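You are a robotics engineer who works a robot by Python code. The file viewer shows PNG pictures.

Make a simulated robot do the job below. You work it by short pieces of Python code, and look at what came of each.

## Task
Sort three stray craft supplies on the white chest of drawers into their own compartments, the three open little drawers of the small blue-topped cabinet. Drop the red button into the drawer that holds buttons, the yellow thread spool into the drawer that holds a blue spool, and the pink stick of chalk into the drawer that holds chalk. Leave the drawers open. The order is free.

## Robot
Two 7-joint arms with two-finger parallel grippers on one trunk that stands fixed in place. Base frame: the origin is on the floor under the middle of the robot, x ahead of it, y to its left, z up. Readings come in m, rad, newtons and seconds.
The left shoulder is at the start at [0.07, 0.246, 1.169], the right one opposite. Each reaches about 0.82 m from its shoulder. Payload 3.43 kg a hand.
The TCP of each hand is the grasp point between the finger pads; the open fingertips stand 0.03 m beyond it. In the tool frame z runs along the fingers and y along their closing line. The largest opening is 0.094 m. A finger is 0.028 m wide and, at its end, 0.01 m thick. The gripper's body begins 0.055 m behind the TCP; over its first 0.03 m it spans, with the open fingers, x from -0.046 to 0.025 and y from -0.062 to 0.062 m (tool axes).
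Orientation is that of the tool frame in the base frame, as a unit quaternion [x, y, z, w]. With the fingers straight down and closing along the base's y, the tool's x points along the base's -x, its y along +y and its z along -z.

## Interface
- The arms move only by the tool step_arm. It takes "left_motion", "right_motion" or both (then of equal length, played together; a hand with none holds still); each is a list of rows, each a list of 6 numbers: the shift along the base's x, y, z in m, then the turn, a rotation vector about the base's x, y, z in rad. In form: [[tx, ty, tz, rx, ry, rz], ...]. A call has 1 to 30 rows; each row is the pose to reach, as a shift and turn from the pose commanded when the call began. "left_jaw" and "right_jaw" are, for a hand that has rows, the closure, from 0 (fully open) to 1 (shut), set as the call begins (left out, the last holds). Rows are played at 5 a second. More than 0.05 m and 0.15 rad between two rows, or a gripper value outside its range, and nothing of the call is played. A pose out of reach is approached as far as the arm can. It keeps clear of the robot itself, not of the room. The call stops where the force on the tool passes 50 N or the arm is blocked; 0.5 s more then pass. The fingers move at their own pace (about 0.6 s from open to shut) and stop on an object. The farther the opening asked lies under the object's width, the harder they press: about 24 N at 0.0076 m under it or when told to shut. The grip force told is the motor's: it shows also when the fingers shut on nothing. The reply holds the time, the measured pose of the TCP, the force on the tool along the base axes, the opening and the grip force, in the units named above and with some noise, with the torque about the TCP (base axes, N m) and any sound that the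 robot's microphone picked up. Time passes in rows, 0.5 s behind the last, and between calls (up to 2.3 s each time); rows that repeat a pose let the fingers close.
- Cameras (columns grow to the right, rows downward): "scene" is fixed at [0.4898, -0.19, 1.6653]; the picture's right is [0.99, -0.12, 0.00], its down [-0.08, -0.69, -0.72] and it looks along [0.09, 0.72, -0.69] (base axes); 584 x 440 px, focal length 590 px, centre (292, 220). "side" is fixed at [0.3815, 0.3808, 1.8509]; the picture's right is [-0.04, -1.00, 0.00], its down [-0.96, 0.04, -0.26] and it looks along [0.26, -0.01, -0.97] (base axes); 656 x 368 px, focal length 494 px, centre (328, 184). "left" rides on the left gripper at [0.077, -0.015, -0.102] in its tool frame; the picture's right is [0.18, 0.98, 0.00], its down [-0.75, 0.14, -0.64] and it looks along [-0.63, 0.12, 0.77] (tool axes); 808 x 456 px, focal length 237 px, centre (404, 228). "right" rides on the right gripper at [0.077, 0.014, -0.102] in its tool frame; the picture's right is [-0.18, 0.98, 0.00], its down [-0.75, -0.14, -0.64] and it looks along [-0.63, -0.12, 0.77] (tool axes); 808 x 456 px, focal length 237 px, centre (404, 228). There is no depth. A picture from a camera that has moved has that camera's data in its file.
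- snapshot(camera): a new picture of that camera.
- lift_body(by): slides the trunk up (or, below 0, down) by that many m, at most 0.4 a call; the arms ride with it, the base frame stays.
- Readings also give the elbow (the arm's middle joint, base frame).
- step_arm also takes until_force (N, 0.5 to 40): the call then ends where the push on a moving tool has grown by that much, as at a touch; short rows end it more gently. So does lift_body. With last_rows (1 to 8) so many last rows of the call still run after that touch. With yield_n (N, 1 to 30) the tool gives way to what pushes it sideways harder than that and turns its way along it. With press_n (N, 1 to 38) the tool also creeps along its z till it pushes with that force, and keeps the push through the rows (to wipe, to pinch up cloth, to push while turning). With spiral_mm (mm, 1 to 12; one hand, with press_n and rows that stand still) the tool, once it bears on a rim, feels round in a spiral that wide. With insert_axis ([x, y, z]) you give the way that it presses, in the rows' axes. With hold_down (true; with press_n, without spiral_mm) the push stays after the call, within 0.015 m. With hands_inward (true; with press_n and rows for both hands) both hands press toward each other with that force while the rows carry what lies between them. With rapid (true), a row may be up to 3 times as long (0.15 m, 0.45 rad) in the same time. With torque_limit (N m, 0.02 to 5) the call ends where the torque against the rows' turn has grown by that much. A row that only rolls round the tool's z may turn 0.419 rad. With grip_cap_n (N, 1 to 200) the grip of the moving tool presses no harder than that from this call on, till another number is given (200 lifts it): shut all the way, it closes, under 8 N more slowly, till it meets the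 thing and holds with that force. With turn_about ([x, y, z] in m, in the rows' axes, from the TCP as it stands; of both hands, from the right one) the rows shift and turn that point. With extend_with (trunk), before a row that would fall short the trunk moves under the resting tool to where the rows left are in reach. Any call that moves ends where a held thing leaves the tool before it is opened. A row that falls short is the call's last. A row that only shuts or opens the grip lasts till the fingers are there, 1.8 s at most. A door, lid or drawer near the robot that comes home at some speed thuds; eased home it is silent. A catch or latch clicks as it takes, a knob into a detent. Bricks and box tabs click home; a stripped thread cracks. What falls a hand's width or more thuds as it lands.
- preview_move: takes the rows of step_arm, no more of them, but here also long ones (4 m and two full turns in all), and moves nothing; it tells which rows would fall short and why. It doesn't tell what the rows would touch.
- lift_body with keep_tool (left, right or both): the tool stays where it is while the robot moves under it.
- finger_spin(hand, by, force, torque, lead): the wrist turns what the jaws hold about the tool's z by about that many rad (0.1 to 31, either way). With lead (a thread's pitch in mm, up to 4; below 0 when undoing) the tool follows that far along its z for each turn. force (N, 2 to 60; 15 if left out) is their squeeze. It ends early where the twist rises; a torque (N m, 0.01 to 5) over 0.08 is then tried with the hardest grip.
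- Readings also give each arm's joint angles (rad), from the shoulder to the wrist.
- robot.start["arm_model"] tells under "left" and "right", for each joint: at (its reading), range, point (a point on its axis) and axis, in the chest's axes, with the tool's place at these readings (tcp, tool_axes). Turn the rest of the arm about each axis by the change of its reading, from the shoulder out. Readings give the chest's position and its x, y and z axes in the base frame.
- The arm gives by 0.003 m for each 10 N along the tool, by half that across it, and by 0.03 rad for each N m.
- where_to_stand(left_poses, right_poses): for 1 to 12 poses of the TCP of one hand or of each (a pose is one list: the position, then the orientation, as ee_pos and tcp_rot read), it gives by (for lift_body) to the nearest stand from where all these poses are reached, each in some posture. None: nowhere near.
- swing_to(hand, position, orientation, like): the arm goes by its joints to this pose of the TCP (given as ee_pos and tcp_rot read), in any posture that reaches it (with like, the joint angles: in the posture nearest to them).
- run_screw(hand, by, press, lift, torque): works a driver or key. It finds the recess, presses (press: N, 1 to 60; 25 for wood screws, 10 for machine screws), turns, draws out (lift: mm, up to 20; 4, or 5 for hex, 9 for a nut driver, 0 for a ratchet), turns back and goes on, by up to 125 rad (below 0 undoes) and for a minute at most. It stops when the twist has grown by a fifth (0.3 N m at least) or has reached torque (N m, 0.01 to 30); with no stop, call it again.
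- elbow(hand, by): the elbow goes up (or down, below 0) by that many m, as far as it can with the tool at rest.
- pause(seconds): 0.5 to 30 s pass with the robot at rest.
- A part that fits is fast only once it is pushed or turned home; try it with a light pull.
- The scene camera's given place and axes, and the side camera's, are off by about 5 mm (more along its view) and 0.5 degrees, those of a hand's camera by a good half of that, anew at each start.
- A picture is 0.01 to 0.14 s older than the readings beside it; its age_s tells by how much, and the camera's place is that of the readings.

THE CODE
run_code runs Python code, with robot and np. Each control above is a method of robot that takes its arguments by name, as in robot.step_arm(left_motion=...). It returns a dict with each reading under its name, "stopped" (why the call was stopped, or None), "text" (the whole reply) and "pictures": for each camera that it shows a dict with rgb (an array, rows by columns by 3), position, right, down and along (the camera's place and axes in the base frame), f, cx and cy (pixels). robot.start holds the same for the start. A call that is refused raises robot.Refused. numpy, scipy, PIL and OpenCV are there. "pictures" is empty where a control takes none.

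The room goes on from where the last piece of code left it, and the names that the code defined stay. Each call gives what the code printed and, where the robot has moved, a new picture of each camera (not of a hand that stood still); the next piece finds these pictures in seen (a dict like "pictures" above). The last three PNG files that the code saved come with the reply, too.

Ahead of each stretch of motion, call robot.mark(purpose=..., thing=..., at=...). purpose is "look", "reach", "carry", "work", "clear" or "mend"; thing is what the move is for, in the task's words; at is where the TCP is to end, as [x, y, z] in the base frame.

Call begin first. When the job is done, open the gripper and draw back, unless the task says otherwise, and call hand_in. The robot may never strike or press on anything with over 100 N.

Request:
begin()

```text
The code runs in /workdir/runs/start0.
clock: 0.0
left_ee_pos: [0.3252, 0.4732, 1.2662]
left_tcp_rot: [0.001, 1.0, 0.0, 0.0]
left_contact_force: [1.1, -0.9, 0.9]
left_wrist_torque: [0.01, -0.02, 0.01]
left_gripper_width: 0.0941
left_finger_force: 0.0
left_joint angles: [2.96, -0.265, -0.991, 1.752, 0.874, -1.833, -0.426]
left_elbow: [0.1372, 0.194, 1.4475]
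right_ee_pos: [0.419, 0.0646, 1.2152]
right_tcp_rot: [-0.001, 1.0, 0.001, -0.001]
right_contact_force: [0.2, -0.2, 0.3]
right_wrist_torque: [0.0, 0.0, -0.02]
right_gripper_width: 0.0939
right_finger_force: 0.0
right_joint angles: [2.384, 0.072, 1.311, 1.358, 1.763, 1.951, -2.59]
right_elbow: [0.2742, -0.2379, 1.3756]
trunk travel left (down, up): [-0.749, 0.091]
chest position: [0.0004, 0.0006, 1.168]
chest axes: [[1.0, 0.0004, -0.0001], [-0.0004, 1.0, -0.0001], [0.0001, 0.0001, 1.0]]
at 0 s; pictures: scene, right, left, side
```

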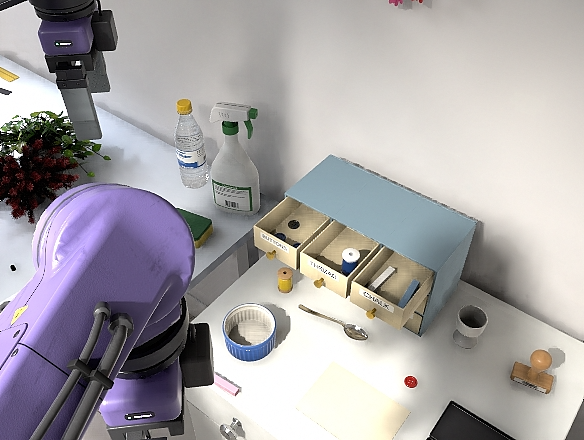

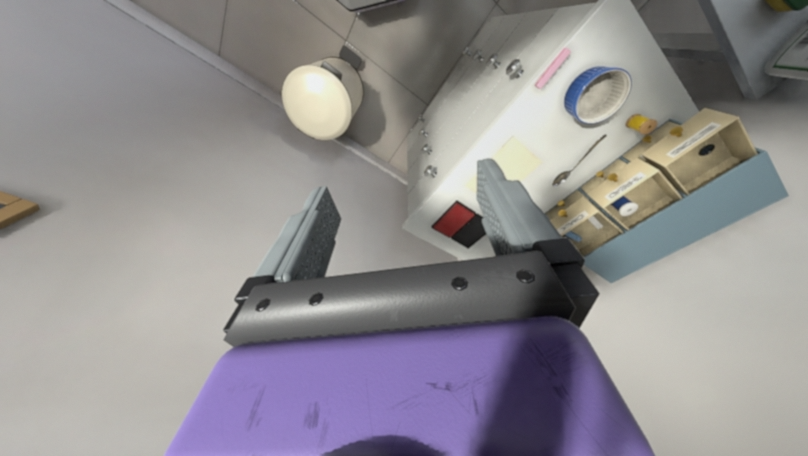

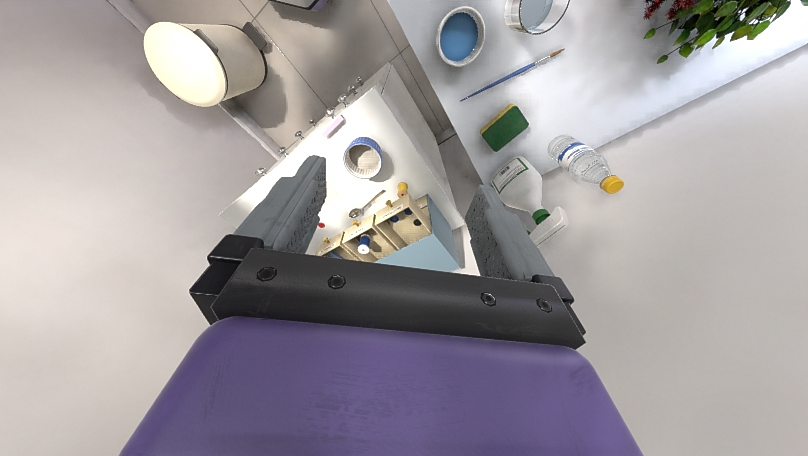

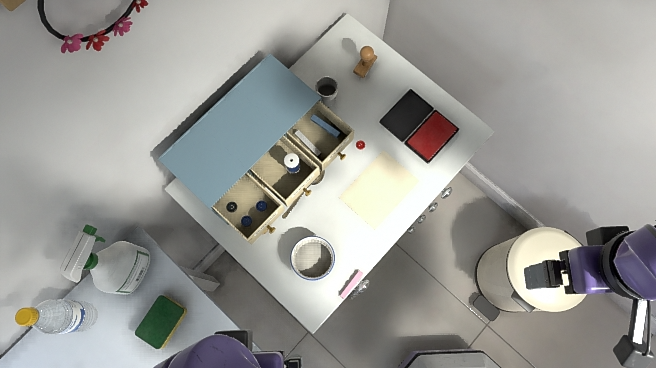

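```python
from PIL import Image
import cv2
P0=robot.start['pictures']
for k,v in P0.items():
    print(k,{a:(np.round(b,4).tolist() if a!='rgb' else b.shape) for a,b in v.items()})
print(robot.start.keys())
print(robot.start['arm_model'])
def crop(p,box,s,name):
    im=Image.fromarray(np.asarray(p['rgb']).astype(np.uint8)).crop(box)
    im=im.resize((im.width*s,im.height*s),Image.BICUBIC); im.save(name)
crop(P0['scene'],(190,140,500,440),4,'a.png')
crop(P0['side'],(150,40,420,340),4,'b.png')
crop(P0['right'],(480,20,800,290),4,'c.png')
```

```text
scene {'position': [0.4898, -0.19, 1.6653], 'right': [0.9926, -0.1214, 0.0], 'down': [-0.0838, -0.685, -0.7237], 'along': [0.0879, 0.7183, -0.6901], 'f': 589.6, 'cx': 292.0, 'cy': 220.0, 'age_s': 0.074, 'rgb': (440, 584, 3)}
right {'position': [0.3408, 0.0785, 1.3172], 'right': [0.1849, 0.9827, 0.0017], 'down': [0.7528, -0.1428, 0.6425], 'along': [0.6317, -0.1176, -0.7662], 'f': 236.9, 'cx': 404.0, 'cy': 228.0, 'age_s': 0.03, 'rgb': (456, 808, 3)}
left {'position': [0.2477, 0.4579, 1.3687], 'right': [-0.1829, 0.9832, 0.0011], 'down': [0.7542, 0.1396, 0.6417], 'along': [0.6307, 0.1182, -0.767], 'f': 236.9, 'cx': 404.0, 'cy': 228.0, 'age_s': 0.028, 'rgb': (456, 808, 3)}
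side {'position': [0.3815, 0.3808, 1.8509], 'right': [-0.0383, -0.9993, 0.0], 'down': [-0.9647, 0.037, -0.2606], 'along': [0.2604, -0.01, -0.9654], 'f': 494.2, 'cx': 328.0, 'cy': 184.0, 'age_s': 0.066, 'rgb': (368, 656, 3)}
dict_keys(['stopped', 'text', 'clock', 'left_ee_pos', 'left_tcp_rot', 'left_contact_force', 'left_wrist_torque', 'left_gripper_width', 'left_finger_force', 'left_joint angles', 'left_elbow', 'right_ee_pos', 'right_tcp_rot', 'right_contact_force', 'right_wrist_torque', 'right_gripper_width', 'right_finger_force', 'right_joint angles', 'right_elbow', 'trunk travel left (down, up)', 'chest position', 'chest axes', 'pictures', 'arm_model'])
{'left': {'at': [2.96008, -0.26459, -0.99222, 1.75144, 0.87424, -1.83242, -0.42586], 'range': [[-1.15192, 2.96706], [-0.40143, 2.56563], [-2.56563, 2.56563], [0.03491, 2.51327], [-2.86234, 2.86234], [-2.86234, 2.86234], [-3.00197, 3.00197]], 'point': [[0.0699, 0.1769, 0.0001], [0.0699, 0.2461, 0.0001], [0.085, 0.2234, 0.0826], [0.1374, 0.1943, 0.2784], [0.203, 0.2811, 0.3008], [0.3251, 0.4726, 0.2882], [0.3251, 0.4726, 0.2332]], 'axis': [[0.0, -1.0, -0.0001], [-0.9836, 0.0, 0.1804], [-0.1741, 0.2617, -0.9493], [-0.7977, 0.5278, 0.2918], [-0.5367, -0.8419, 0.0556], [0.3574, -0.7889, 0.4999], [-0.0004, -0.0006, 1.0]], 'slides': [False, False, False, False, False, False, False], 'tcp': [0.3252, 0.4727, 0.0982], 'tool_axes': [[-1.0, 0.0002, -0.0004], [0.0002, 1.0, 0.0006], [0.0004, 0.0006, -1.0]]}, 'right': {'at': [2.38447, 0.07138, 1.31022, 1.35822, 1.76243, 1.95128, -2.59042], 'range': [[-1.15192, 2.96706], [-0.40143, 2.56563], [-2.56563, 2.56563], [0.03491, 2.51327], [-2.86234, 2.86234], [-2.86234, 2.86234], [-3.00197, 3.00197]], 'point': [[0.0699, -0.1772, 0.0001], [0.0699, -0.2464, 0.0], [0.1294, -0.2526, 0.063], [0.2752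, -0.2385, 0.2062], [0.3336, -0.1474, 0.2311], [0.4186, 0.0634, 0.2377], [0.4186, 0.0635, 0.1827]], 'axis': [[0.0, -1.0, -0.0001], [0.7269, 0.0001, -0.6868], [0.685, -0.0714, 0.725], [-0.6897, 0.2569, 0.677], [0.3738, 0.927, 0.029], [-0.4539, 0.7382, -0.499], [-0.0008, 0.0011, -1.0]], 'slides': [False, False, False, False, False, False, False], 'tcp': [0.4185, 0.0637, 0.0477], 'tool_axes': [[-1.0, -0.0001, 0.0008], [-0.0001, 1.0, 0.0011], [-0.0008, 0.0011, -1.0]]}}
at 0 s; pictures: a.png, b.png, c.png
```

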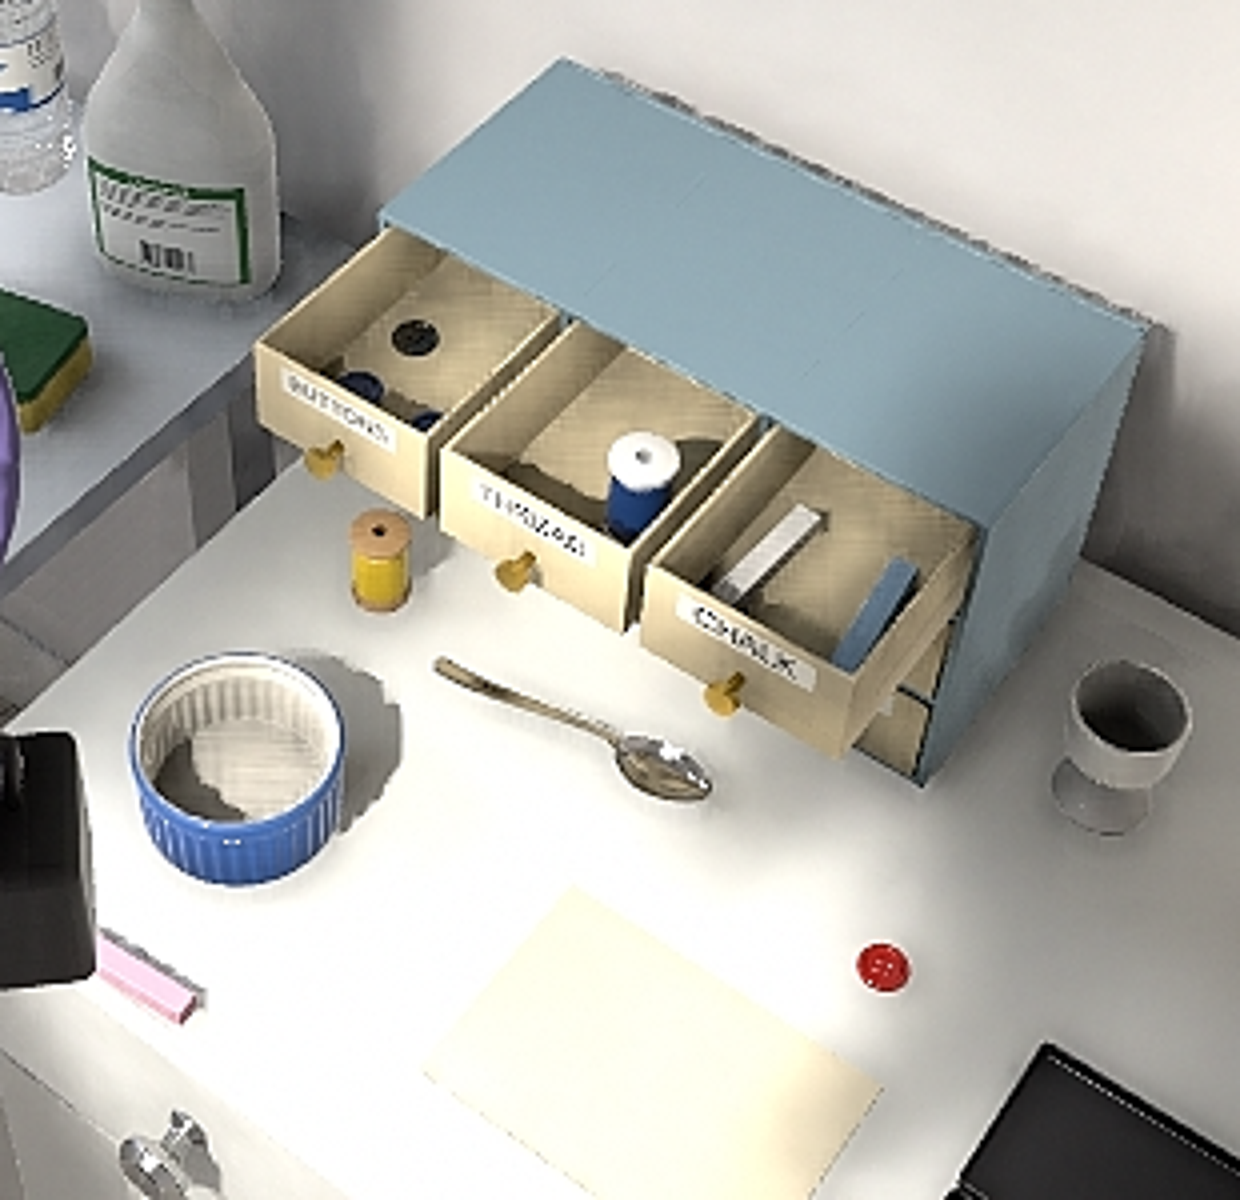

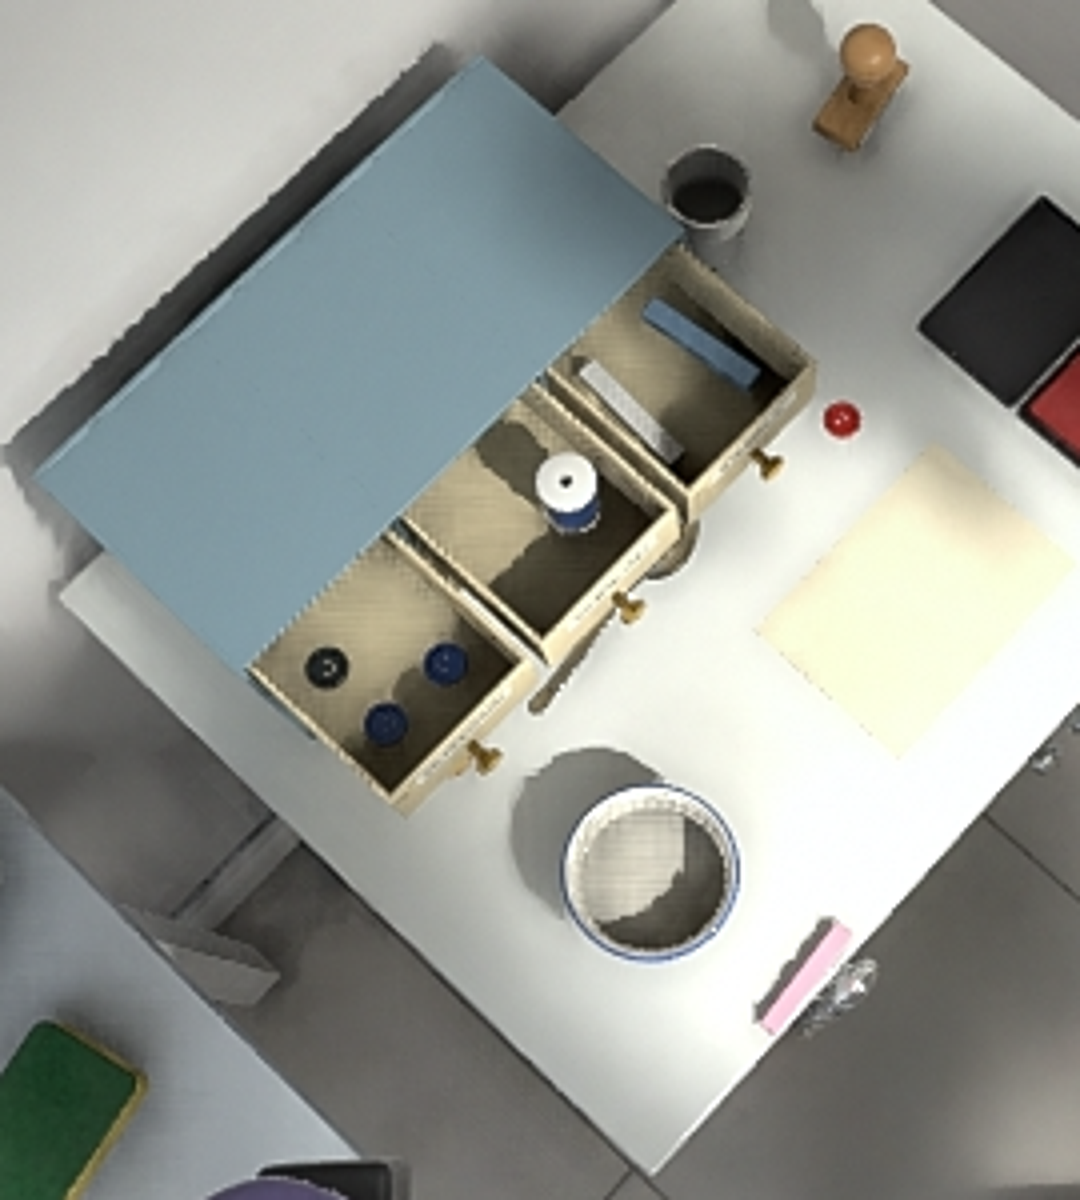

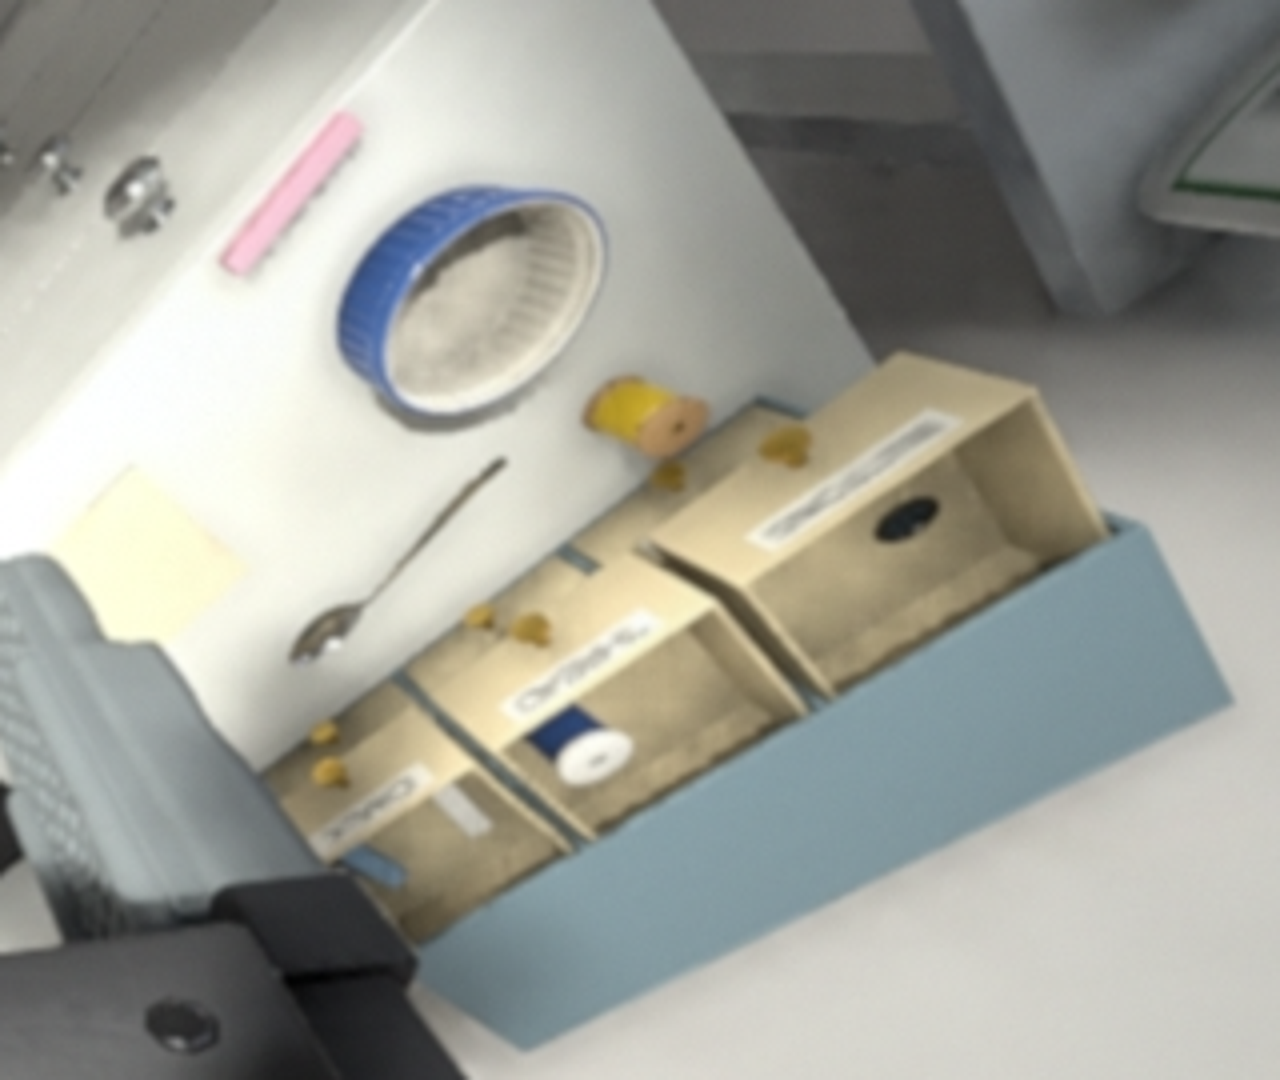

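```python
from scipy.spatial.transform import Rotation as R
np.set_printoptions(precision=4,suppress=True)
def ray(p,uv):
    d=np.array(p['along'])+np.array(p['right'])*(uv[0]-p['cx'])/p['f']+np.array(p['down'])*(uv[1]-p['cy'])/p['f']
    return np.array(p['position']),d/np.linalg.norm(d)
def proj(p,X):
    d=np.array(X)-np.array(p['position']); z=d@np.array(p['along'])
    return np.stack([p['cx']+p['f']*(d@np.array(p['right']))/z,p['cy']+p['f']*(d@np.array(p['down']))/z],-1)
def tri(obs):
    A=np.zeros((3,3));b=np.zeros(3)
    for p,uv in obs:
        o,d=ray(p,uv);M=np.eye(3)-np.outer(d,d);A+=M;b+=M@o
    X=np.linalg.solve(A,b)
    return X,[np.round(proj(p,X)-uv,1).tolist() for p,uv in obs]
def onz(p,uv,z):
    o,d=ray(p,uv);return o+d*(z-o[2])/d[2]
sc=lambda x,y:('scene',np.array([190+x/4,140+y/4]))
sd=lambda x,y:('side',np.array([150+x/4,40+y/4]))
rt=lambda x,y:('right',np.array([480+x/4,20+y/4]))
F={'button':[sc(884,966),sd(842,419)],
'spooltop':[sc(379,531),rt(680,427)],
'bluespooltop':[sc(643,456),sd(566,482),rt(597,760)],
'blackbutton':[sc(415,337),sd(326,667),rt(906,519)],
'topFL':[sc(380,214),sd(245,668),rt(1146,524)],
'topFR':[sc(987,528),sd(685,232)],
'topBL':[sc(562,58),sd(35,478),rt(1234,702)],
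'topBR':[sc(1146,331),sd(481,57),rt(524,1050)],
'd1FL':[sc(256,343),sd(391,800),rt(1033,390)],
'd1FR':[sc(430,441),sd(527,660),rt(742,587)],
'd2FL':[sc(442,449),sd(546,655),rt(717,602)],
'd2FR':[sc(632,553),sd(677,511),rt(493,750)],
'd3FL':[sc(649,564),sd(689,497),rt(478,762)],
'd3FR':[sc(855,679),sd(815,360)],
'knob1':[sc(320,462),sd(487,761),rt(783,445)],
'knob2':[sc(512,574),sd(631,610),rt(528,628)],
'knob3':[sc(722,698),sd(770,465),rt(327,772)],
'paperBL':[sc(574,885),sd(755,629),rt(250,571)],
'paperFL':[sc(425,1074),sd(899,759),rt(131,466)],
'paperBR':[sc(883,1090),sd(936,444)],
'spoonend':[sc(438,664),sd(534,711),rt(505,460)],
'chalkR':[sc(190,1002),sd(843,927),rt(234,268)],
'd1FLbot':[sc(259,420),sd(408,815),rt(900,351)],
}
for k,v in F.items():
    print(k,*tri([(P0[c],uv) for c,uv in v]))
crop(P0['left'],(290,60,490,280),5,'a.png')
```

```text
button [0.7457 0.2945 0.816 ] [[1.3, -0.4], [0.1, 1.0]]
spooltop [0.5628 0.5083 0.8592] [[0.4, 2.0], [2.8, -0.1]]
bluespooltop [0.6646 0.4384 0.9696] [[1.8, 2.4], [-0.1, 1.4], [3.0, 0.9]]
blackbutton [0.5886 0.5569 0.93  ] [[2.4, 2.6], [-0.0, 1.8], [5.0, 0.3]]
topFL [0.5767 0.5843 0.9802] [[2.6, 2.7], [-0.4, 2.7], [5.4, 1.2]]
topFR [0.7842 0.3781 0.9839] [[0.8, -0.3], [0.1, 0.7]]
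topBL [0.6733 0.6838 0.9798] [[1.7, 3.3], [-0.5, 1.1], [6.4, 1.0]]
topBR [0.8849 0.4775 0.975 ] [[0.7, 2.7], [-1.0, 1.2], [1.6, 1.7]]
d1FL [0.5169 0.5186 0.9728] [[2.8, 2.3], [0.1, 1.9], [6.0, -0.5]]
d1FR [0.5806 0.4573 0.9708] [[1.6, 1.7], [0.1, 1.0], [3.2, 0.1]]
d2FL [0.5834 0.4483 0.9739] [[1.1, 2.3], [0.1, 0.2], [3.8, -0.2]]
d2FR [0.6486 0.3874 0.9714] [[0.9, 2.4], [-0.3, 1.0], [2.3, 1.1]]
d3FL [0.6544 0.3818 0.9717] [[1.0, 1.9], [-0.4, 1.4], [1.6, 1.3]]
d3FR [0.7185 0.319  0.977 ] [[1.4, -0.5], [0.1, 1.2]]
knob1 [0.5391 0.479  0.939 ] [[2.7, 2.3], [0.3, 1.7], [4.9, -0.4]]
knob2 [0.6088 0.4104 0.9378] [[2.3, 2.2], [0.1, 1.9], [3.1, 0.7]]
knob3 [0.6789 0.3414 0.9362] [[2.1, 2.2], [-0.1, 2.0], [2.1, 1.1]]
paperBL [0.6282 0.3477 0.8112] [[1.6, 0.9], [0.2, 1.4], [1.1, 0.4]]
paperFL [0.5554 0.2741 0.8076] [[1.3, -0.2], [0.1, 1.2], [0.0, 0.3]]
paperBR [0.731  0.2431 0.8127] [[0.9, -0.3], [0.1, 0.6]]
spoonend [0.5871 0.4676 0.8131] [[1.7, 1.2], [0.2, 1.6], [1.7, 0.3]]
chalkR [0.4665 0.3089 0.8188] [[2.0, 0.6], [0.5, 1.6], [1.2, -0.0]]
d1FLbot [0.5161 0.518  0.9262] [[2.7, 2.5], [0.1, 2.2], [5.2, 0.0]]
at 0 s; pictures: a.png
```

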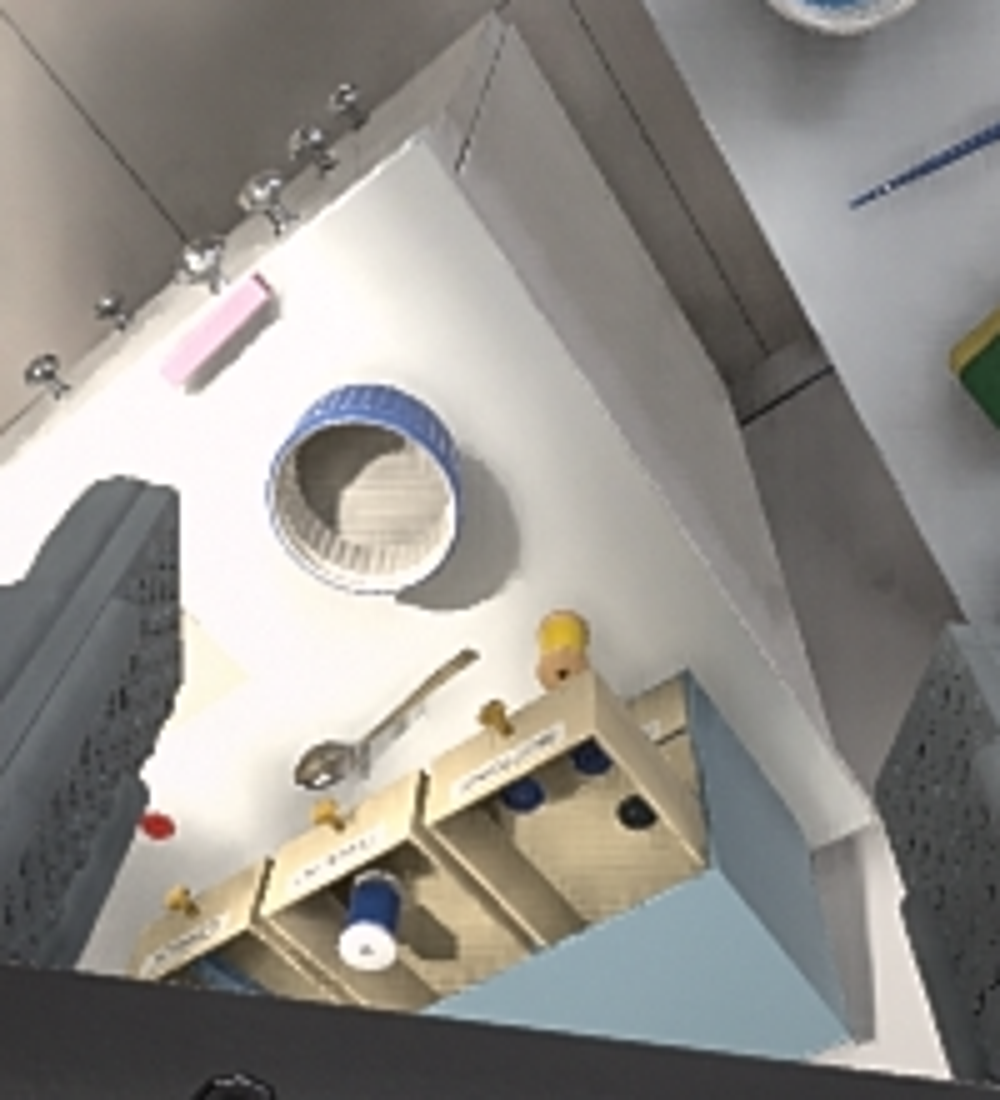

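```python
from scipy.optimize import least_squares
lf=lambda x,y:('left',np.array([290+x/5,60+y/5]))
F['button'].append(lf(157,826));F['spooltop'].append(lf(562,673));F['bluespooltop'].append(lf(365,948))
F['blackbutton'].append(lf(637,812));F['topFL'].append(lf(714,871));F['topBL'].append(lf(851,1042))
F['d1FL'].append(lf(596,735));F['d1FR'].append(lf(427,823));F['d2FL'].append(lf(414,830));F['d2FR'].append(lf(263,916));F['d3FL'].append(lf(252,922))
F['knob1'].append(lf(492,711));F['knob2'].append(lf(324,810));F['knob3'].append(lf(177,897));F['paperBL'].append(lf(246,676))
F['spoonend'].append(lf(476,653));F['d1FLbot'].append(lf(592,668))
F['tablecorner']=[sd(654,1172),lf(420,137)]
F['tableBL']=[sd(60,597),lf(872,820)]
F['chalkL']=[sd(766,1026),lf(262,288),rt(352,120)]
F['chalkR'].append(lf(171,380))
F['bb1']=[sd(385,724),lf(593,757)]
F['bb2']=[sd(446,664),lf(522,793)]
F['cabFLbot']=[lf(688,670),rt(760,397)]
cams=['scene','side','right','left']
def adj(p,x):
    r=R.from_rotvec(x[3:]);q=dict(p)
    q['position']=np.array(p['position'])+x[:3]
    for k in('right','down','along'):q[k]=r.apply(p[k])
    return q
names=list(F)
X0=np.array([tri([(P0[c],uv) for c,uv in F[k]])[0] for k in names])
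def res(x):
    C={c:adj(P0[c],x[6*i:6*i+6]) for i,c in enumerate(cams)}
    X=x[24:].reshape(-1,3);r=[]
    for k,Xk in zip(names,X):
        for c,uv in F[k]: r+=list((proj(C[c],Xk)-uv)/0.5)
    for i,c in enumerate(cams):
        s=1 if i<2 else 0.55
        r+=list(x[6*i:6*i+3]/(0.004*s))+list(x[6*i+3:6*i+6]/(0.007*s))
    return np.array(r)
s=least_squares(res,np.r_[np.zeros(24),X0.ravel()],loss='soft_l1')
print(s.x[:24].reshape(4,6))
C0={c:adj(P0[c],s.x[6*i:6*i+6]) for i,c in enumerate(cams)}
W={}
for k in names:
    W[k],e=tri([(C0[c],uv) for c,uv in F[k]]);print(k,W[k],e)
```

```text
[[ 0.0029  0.0027 -0.0092 -0.0048 -0.002  -0.0063]
 [ 0.0003 -0.0003  0.0005  0.0025  0.0005 -0.0015]
 [-0.0008 -0.0023  0.0009 -0.001  -0.0008 -0.0018]
 [-0.      0.0011  0.0002  0.001  -0.0002  0.0045]]
button [0.7537 0.295  0.7978] [[0.2, -0.1], [-0.0, 0.1], [-0.0, -0.0]]
spooltop [0.572  0.5178 0.84  ] [[-0.2, -0.2], [-0.4, 0.1], [0.1, 0.1]]
bluespooltop [0.6705 0.4395 0.9601] [[0.0, 0.2], [0.5, -0.0], [0.1, -0.2], [0.3, 0.3]]
blackbutton [0.5944 0.5601 0.9189] [[0.2, 0.3], [0.4, 0.2], [0.4, 0.1], [0.4, 0.1]]
topFL [0.5826 0.5891 0.9689] [[0.3, -0.0], [-0.5, 1.0], [-0.8, 0.7], [-0.3, 0.0]]
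topFR [0.7931 0.3795 0.9674] [[0.1, -0.0], [0.0, 0.1]]
topBL [0.6806 0.6886 0.9696] [[-0.2, 0.1], [-0.1, -0.6], [0.6, 0.1], [-0.1, -0.4]]
topBR [0.8926 0.4782 0.9663] [[-0.2, -0.1], [-0.2, 0.1], [-0.4, 0.2]]
d1FL [0.5223 0.5226 0.9622] [[0.5, -0.4], [-0.1, -0.1], [0.4, 0.1], [-0.3, -0.7]]
d1FR [0.5861 0.4598 0.9603] [[-0.5, -0.5], [0.2, -0.6], [-0.7, -0.6], [0.1, 0.1]]
d2FL [0.5896 0.4525 0.9617] [[-0.7, -0.1], [-0.7, -1.5], [0.3, -1.2], [-0.8, -0.1]]
d2FR [0.6549 0.389  0.9615] [[-0.5, 0.1], [-0.3, -0.6], [0.0, 0.1], [-0.3, -0.3]]
d3FL [0.6608 0.3836 0.9612] [[-0.3, -0.2], [-0.6, -0.2], [-0.5, 0.0], [-0.4, -0.1]]
d3FR [0.7259 0.3195 0.9616] [[0.5, -0.1], [0.0, 0.4]]
knob1 [0.5441 0.4818 0.9277] [[0.3, 0.3], [0.5, 0.1], [0.6, -0.5], [0.3, 0.4]]
knob2 [0.6143 0.4116 0.9276] [[0.3, 0.4], [0.5, 0.4], [0.5, 0.0], [0.4, 0.2]]
knob3 [0.6847 0.3413 0.927 ] [[0.7, 0.3], [0.5, 0.6], [0.5, 0.2], [0.3, -0.0]]
paperBL [0.6341 0.3487 0.7977] [[-0.1, -0.0], [0.4, 0.1], [-0.2, -0.3], [0.3, 0.4]]
paperFL [0.5608 0.2751 0.793 ] [[-0.3, -0.7], [-0.1, -0.3], [-0.7, -0.1]]
paperBR [0.7382 0.2428 0.7957] [[-0.2, 0.1], [-0.0, -0.2]]
spoonend [0.5937 0.4722 0.7975] [[0.0, -0.4], [-0.4, -0.0], [-0.4, -0.0], [-0.3, -0.1]]
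chalkR [0.4708 0.3114 0.8026] [[-0.1, 0.2], [-0.2, 0.0], [-0.0, 0.2], [-0.2, -0.1]]
d1FLbot [0.5213 0.5222 0.9141] [[0.3, 0.4], [-0.1, 0.5], [0.4, 0.4], [0.0, -0.0]]
tablecorner [0.3517 0.4147 0.7905] [[-0.2, -0.1], [-0.2, -0.2]]
tableBL [0.6688 0.7323 0.7947] [[-0.0, 0.0], [0.0, -0.0]]
chalkL [0.4217 0.353  0.8016] [[0.3, 0.1], [0.2, -0.2], [0.1, 0.4]]
bb1 [0.5656 0.5319 0.9192] [[0.2, 0.0], [0.2, 0.0]]
bb2 [0.5943 0.5028 0.9172] [[0.2, 0.0], [0.1, 0.0]]
cabFLbot [0.5835 0.5918 0.7971] [[-0.0, 0.2], [-0.0, -0.2]]
at 0 s; pictures: none, as the robot has not moved
```

```python
crop(P0['scene'],(0,0,300,280),4,'a.png')
crop(P0['side'],(0,190,340,368),4,'b.png')
crop(P0['side'],(490,200,656,368),7,'c.png')
```

```text
at 0 s; pictures: a.png, b.png, c.png
```

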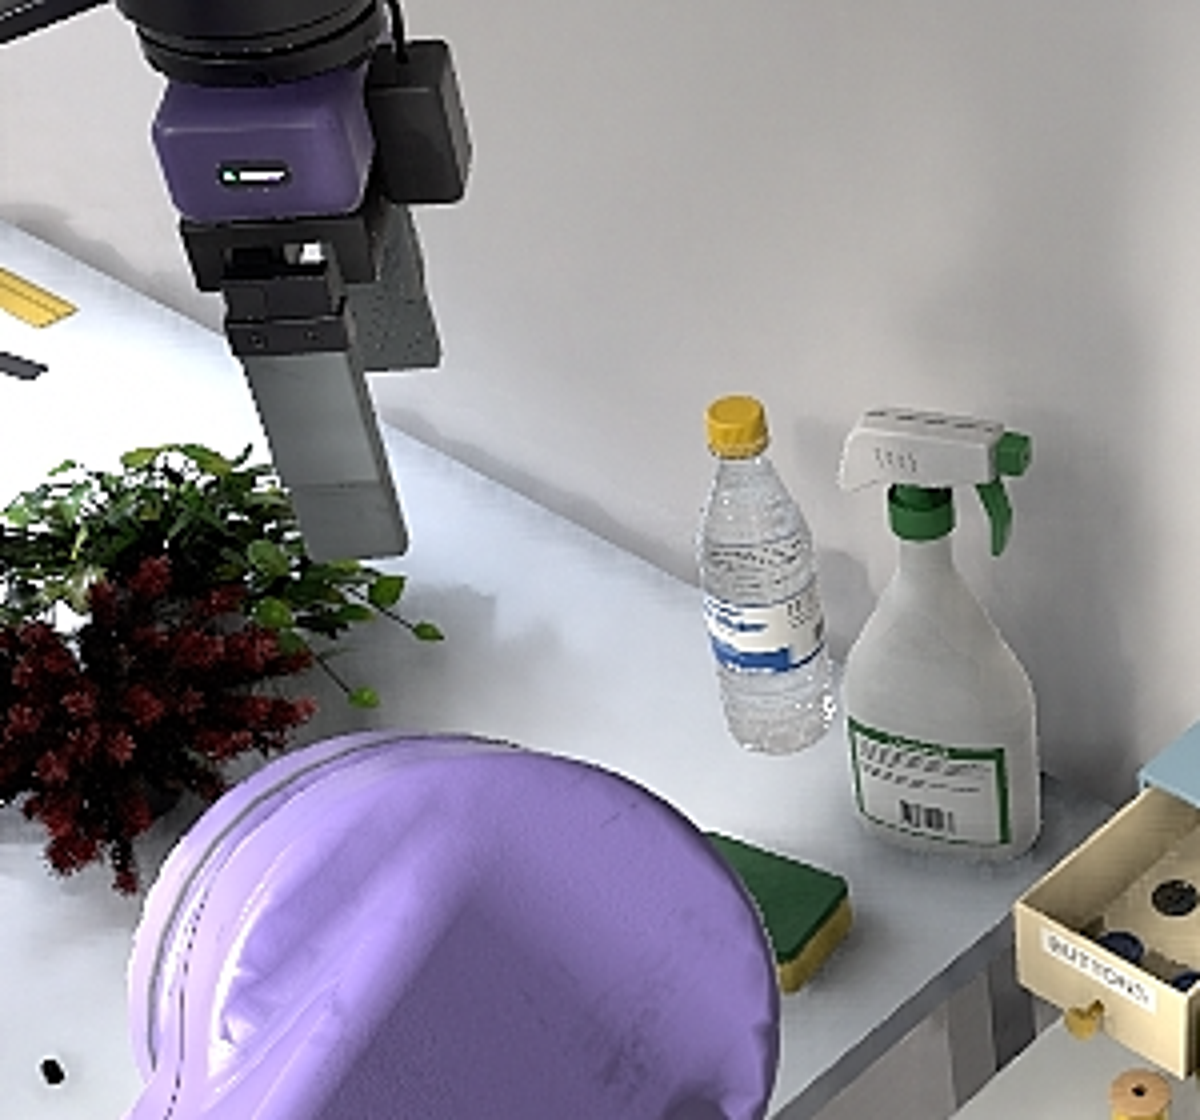

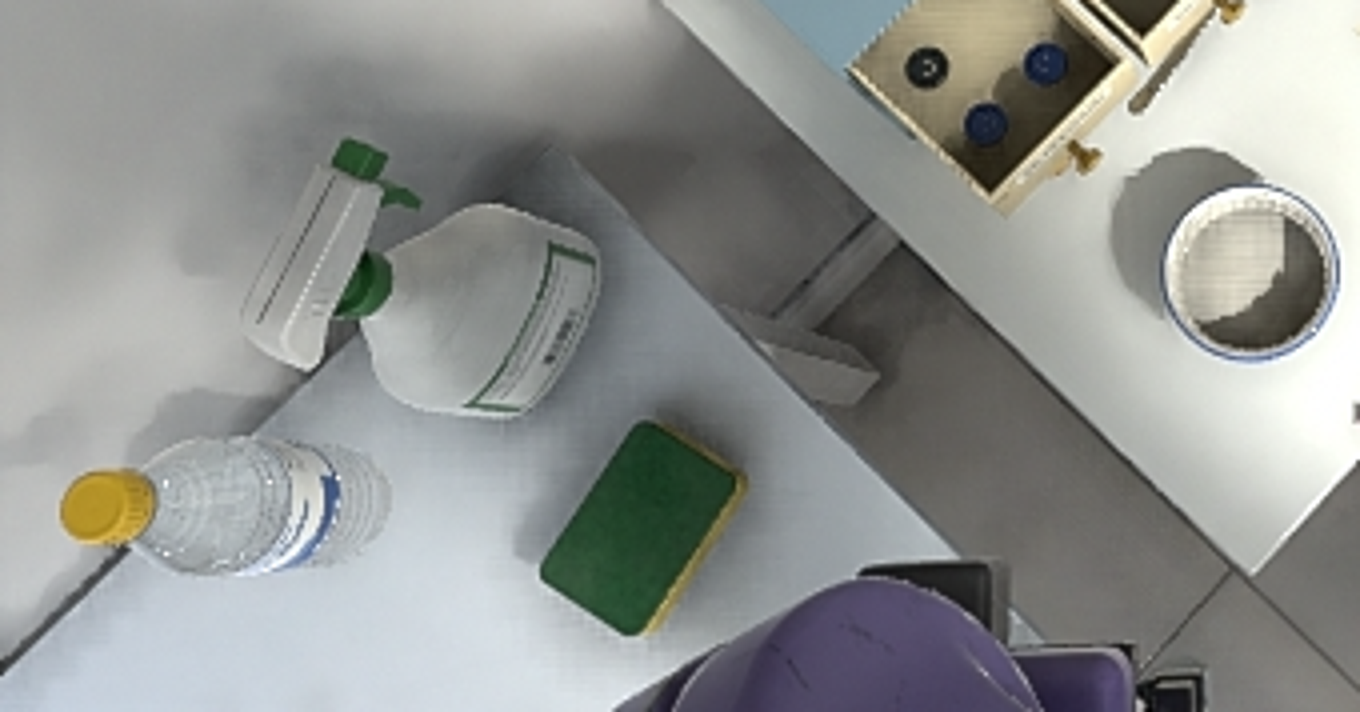

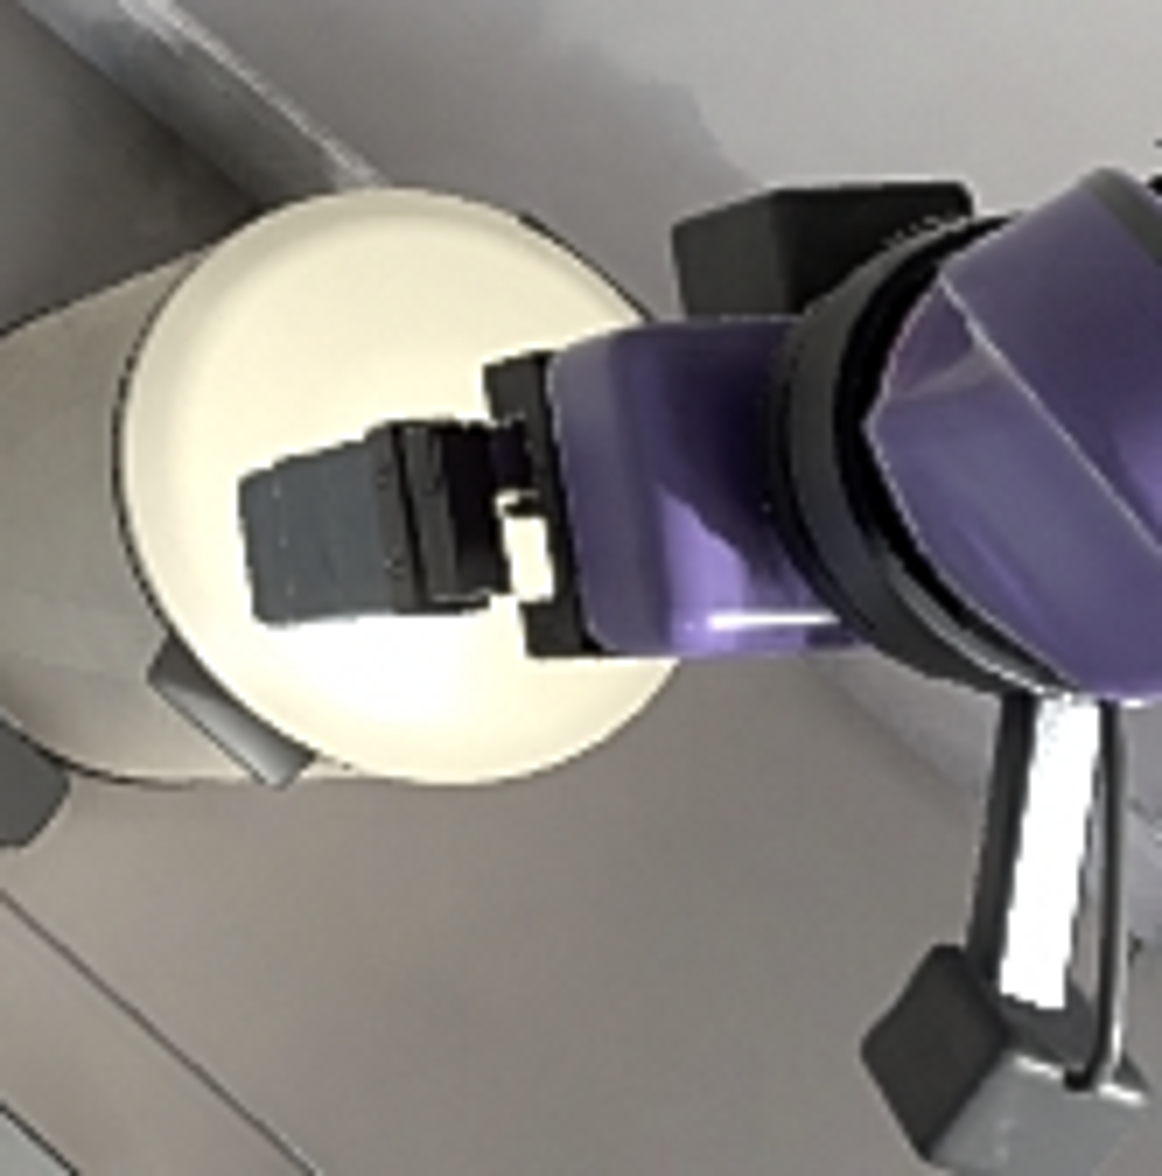

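```python
crop(P0['left'],(400,0,700,280),4,'d.png')
crop(P0['scene'],(60,280,280,440),6,'e.png')
```

```text
at 0 s; pictures: d.png, e.png
```

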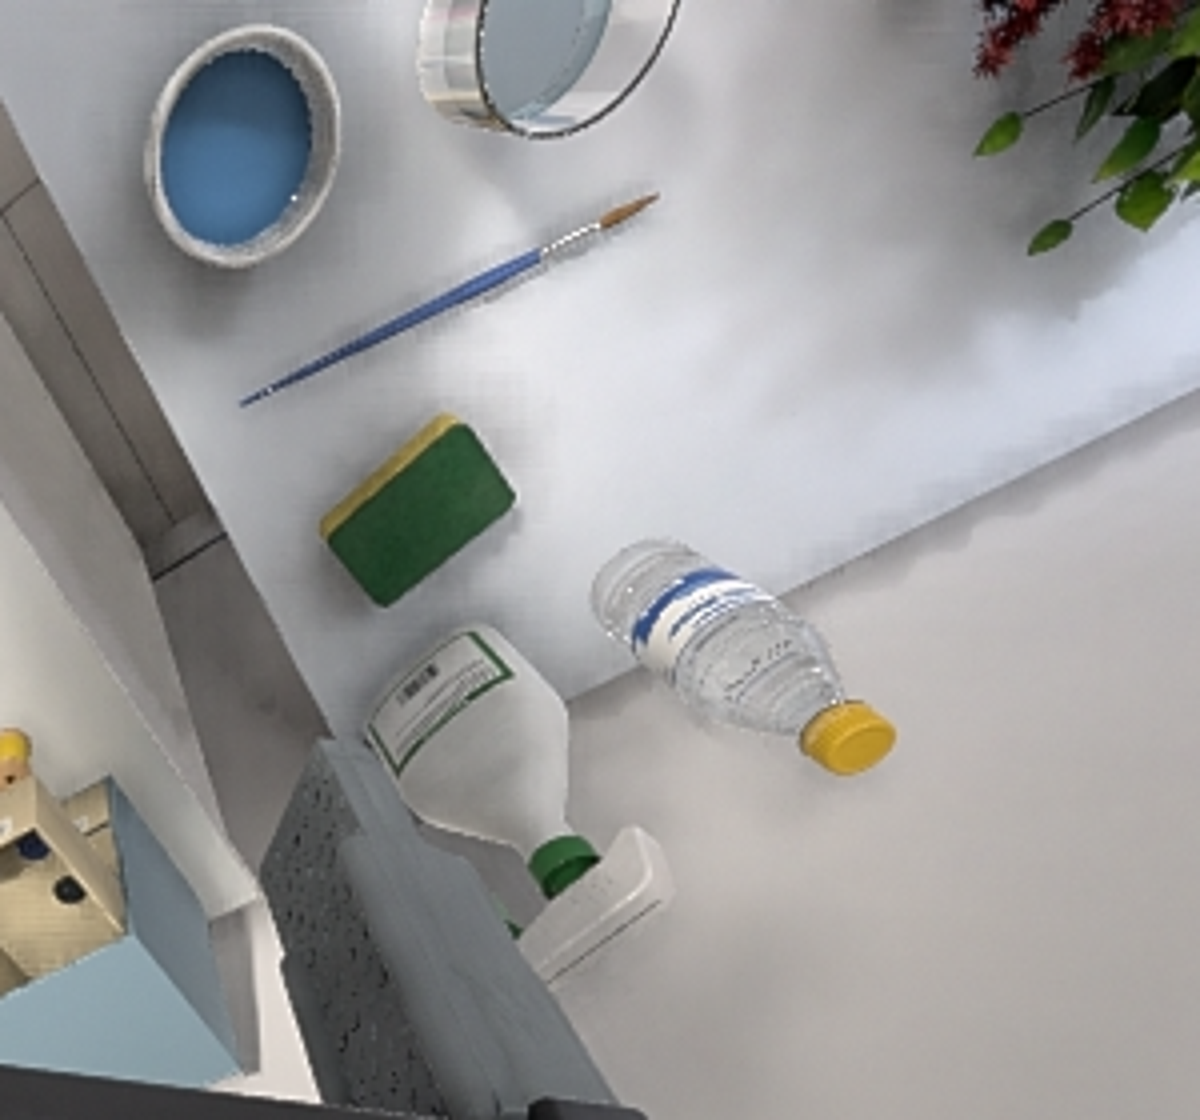

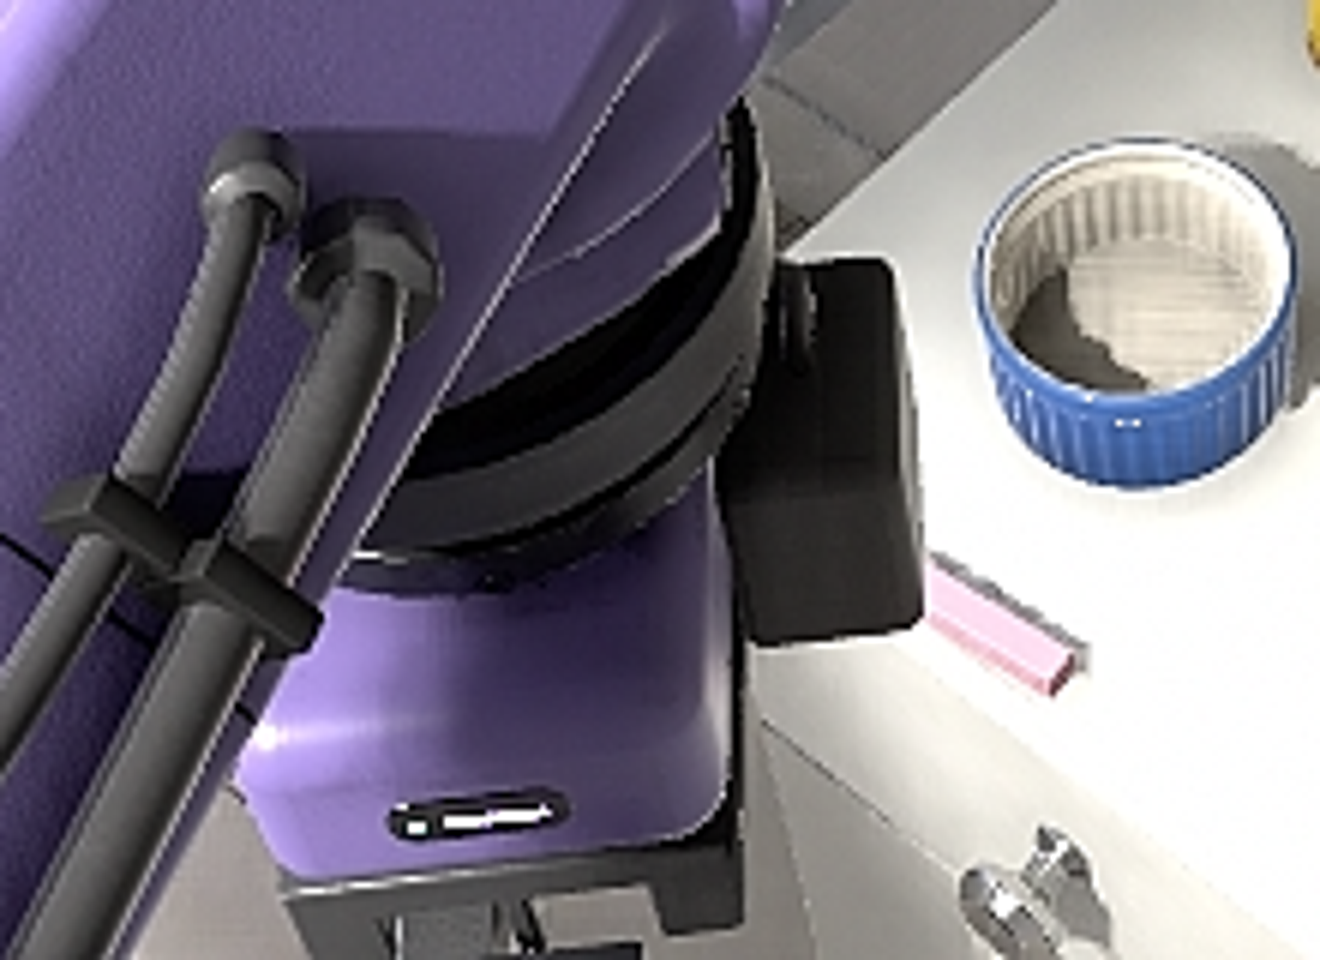

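```python
O=np.array([0.5826,0.5891,0]);U=np.array([1,-1,0])/2**.5;V=np.array([1,1,0])/2**.5;Z=np.array([0,0,1.])
B=np.stack([U,V,Z],1)
cab=lambda X:(np.array(X)-O)@B
wor=lambda c:O+np.array(c)@B.T
for k in W: print(k,cab(W[k]))
S,D,Rr,L=[C0[c] for c in cams]
a=lambda x,y:(S,np.array([x/4,y/4]));b=lambda x,y:(D,np.array([x/4,190+y/4]));d=lambda x,y:(L,np.array([400+x/4,y/4]))
for n,o in dict(sponge1=[a(848,884),b(650,420),d(385,607)],sponge2=[a(782,964),b(740,475),d(326,538)],sponge3=[b(635,638),d(464,420)],sponge4=[b(538,572),d(518,495)],
  cap=[a(735,412),b(95,512),d(862,745)],nozzle=[a(1025,450),b(365,150)],corner=[a(1110,805),b(560,140)]).items():
    X,e=tri(o);print(n,X,cab(X),e)
for z in(0.88,0.9,0.92):
    print(z,[cab(onz(*o,z)) for o in (b(720,305),b(960,560),d(0,100),d(330,735),a(1010,912),a(800,1120))])
# ramekin
X,e=tri([(S,sc(238,743)[1]),(D,sd(651,872)[1]),(L,lf(364,506)[1])]);print('ram',X,cab(X),e,np.linalg.norm(onz(D,sd(562,872)[1],X[2])-onz(D,sd(741,872)[1],X[2])))
print('paint',cab(onz(*d(242,145),0.95)),'glass',cab(onz(*d(580,20),1.0)),'brush',cab(onz(*d(240,405),0.91)))
crop(P0['scene'],(270,255,300,300),24,'a.png');crop(P0['right'],(618,106,668,144),22,'b.png');crop(P0['side'],(330,262,372,304),24,'c.png')
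```

```text
button [ 0.3289 -0.087   0.7978]
spooltop [ 0.0429 -0.0579  0.84  ]
bluespooltop [ 0.1679 -0.0437  0.9601]
blackbutton [ 0.0289 -0.0122  0.9189]
topFL [-0.      0.      0.9689]
topFR [0.2971 0.0006 0.9674]
topBL [-0.0011  0.1396  0.9696]
topBR [0.2976 0.1408 0.9663]
d1FL [ 0.0044 -0.0897  0.9622]
d1FR [ 0.0939 -0.089   0.9603]
d2FL [ 0.1015 -0.0916  0.9617]
d2FR [ 0.1926 -0.0904  0.9615]
d3FL [ 0.2006 -0.09    0.9612]
d3FR [ 0.2919 -0.0894  0.9616]
knob1 [ 0.0486 -0.1031  0.9277]
knob2 [ 0.1479 -0.1031  0.9276]
knob3 [ 0.2474 -0.103   0.927 ]
paperBL [ 0.2064 -0.1335  0.7977]
paperFL [ 0.2066 -0.2374  0.793 ]
paperBR [ 0.3549 -0.1349  0.7957]
spoonend [ 0.0905 -0.0748  0.7975]
chalkR [ 0.1173 -0.2754  0.8026]
d1FLbot [ 0.004  -0.0907  0.9141]
tablecorner [-0.0399 -0.2866  0.7905]
tableBL [-0.0403  0.1622  0.7947]
chalkL [ 0.0532 -0.2807  0.8016]
bb1 [ 0.0285 -0.0525  0.9192]
bb2 [ 0.0693 -0.0527  0.9172]
cabFLbot [-0.0013  0.0025  0.7971]
sponge1 [0.4403 0.7351 0.7781] [-0.2038  0.0026  0.7781] [[-0.3, 0.2], [-1.3, 0.4], [-1.1, 0.3]]
sponge2 [0.4074 0.685  0.7731] [-0.1917 -0.056   0.7731] [[1.3, -0.1], [-0.1, 1.7], [-0.2, 0.4]]
sponge3 [0.3304 0.739  0.7672] [-0.2844 -0.0723  0.7672] [[-0.2, 0.2], [-0.2, 0.1]]
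sponge4 [0.3648 0.796  0.7573] [-0.3003 -0.0077  0.7573] [[-0.5, 0.4], [-0.6, 0.2]]
cap [0.4019 0.912  0.9618] [-0.3561  0.1006  0.9618] [[-0.6, 0.7], [-0.2, -0.3], [0.3, 0.6]]
nozzle [0.5482 0.7844 1.0112] [-0.1624  0.1138  1.0112] [[-0.6, 0.2], [-0.1, -0.7]]
corner [0.5918 0.7915 0.7697] [-0.1366  0.1497  0.7697] [[1.6, -0.5], [0.2, 1.7]]
0.88 [array([-0.1217, -0.0108,  0.88  ]), array([-0.1261, -0.1817,  0.88  ]), array([-0.1436, -0.3364,  0.88  ]), array([-0.1422,  0.0021,  0.88  ]), array([-0.0509, -0.0353,  0.88  ]), array([-0.0397, -0.1872,  0.88  ])]
0.9 [array([-0.119 , -0.0165,  0.9   ]), array([-0.1234, -0.1839,  0.9   ]), array([-0.1437, -0.3361,  0.9   ]), array([-0.1423, -0.0114,  0.9   ]), array([-0.0371, -0.0502,  0.9   ]), array([-0.0261, -0.1982,  0.9   ])]
0.92 [array([-0.1164, -0.0223,  0.92  ]), array([-0.1207, -0.1862,  0.92  ]), array([-0.1437, -0.3358,  0.92  ]), array([-0.1424, -0.0249,  0.92  ]), array([-0.0232, -0.0651,  0.92  ]), array([-0.0126, -0.2092,  0.92  ])]
ram [0.4995 0.4093 0.8384] [ 0.0684 -0.1859  0.8384] [[0.0, -0.1], [0.1, -0.1], [0.1, -0.1]] 0.09132828466456364
paint [-0.2059 -0.2789  0.95  ] glass [-0.2901 -0.2561  1.    ] brush [-0.1726 -0.1941  0.91  ]
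at 0 s; pictures: a.png, b.png, c.png
```

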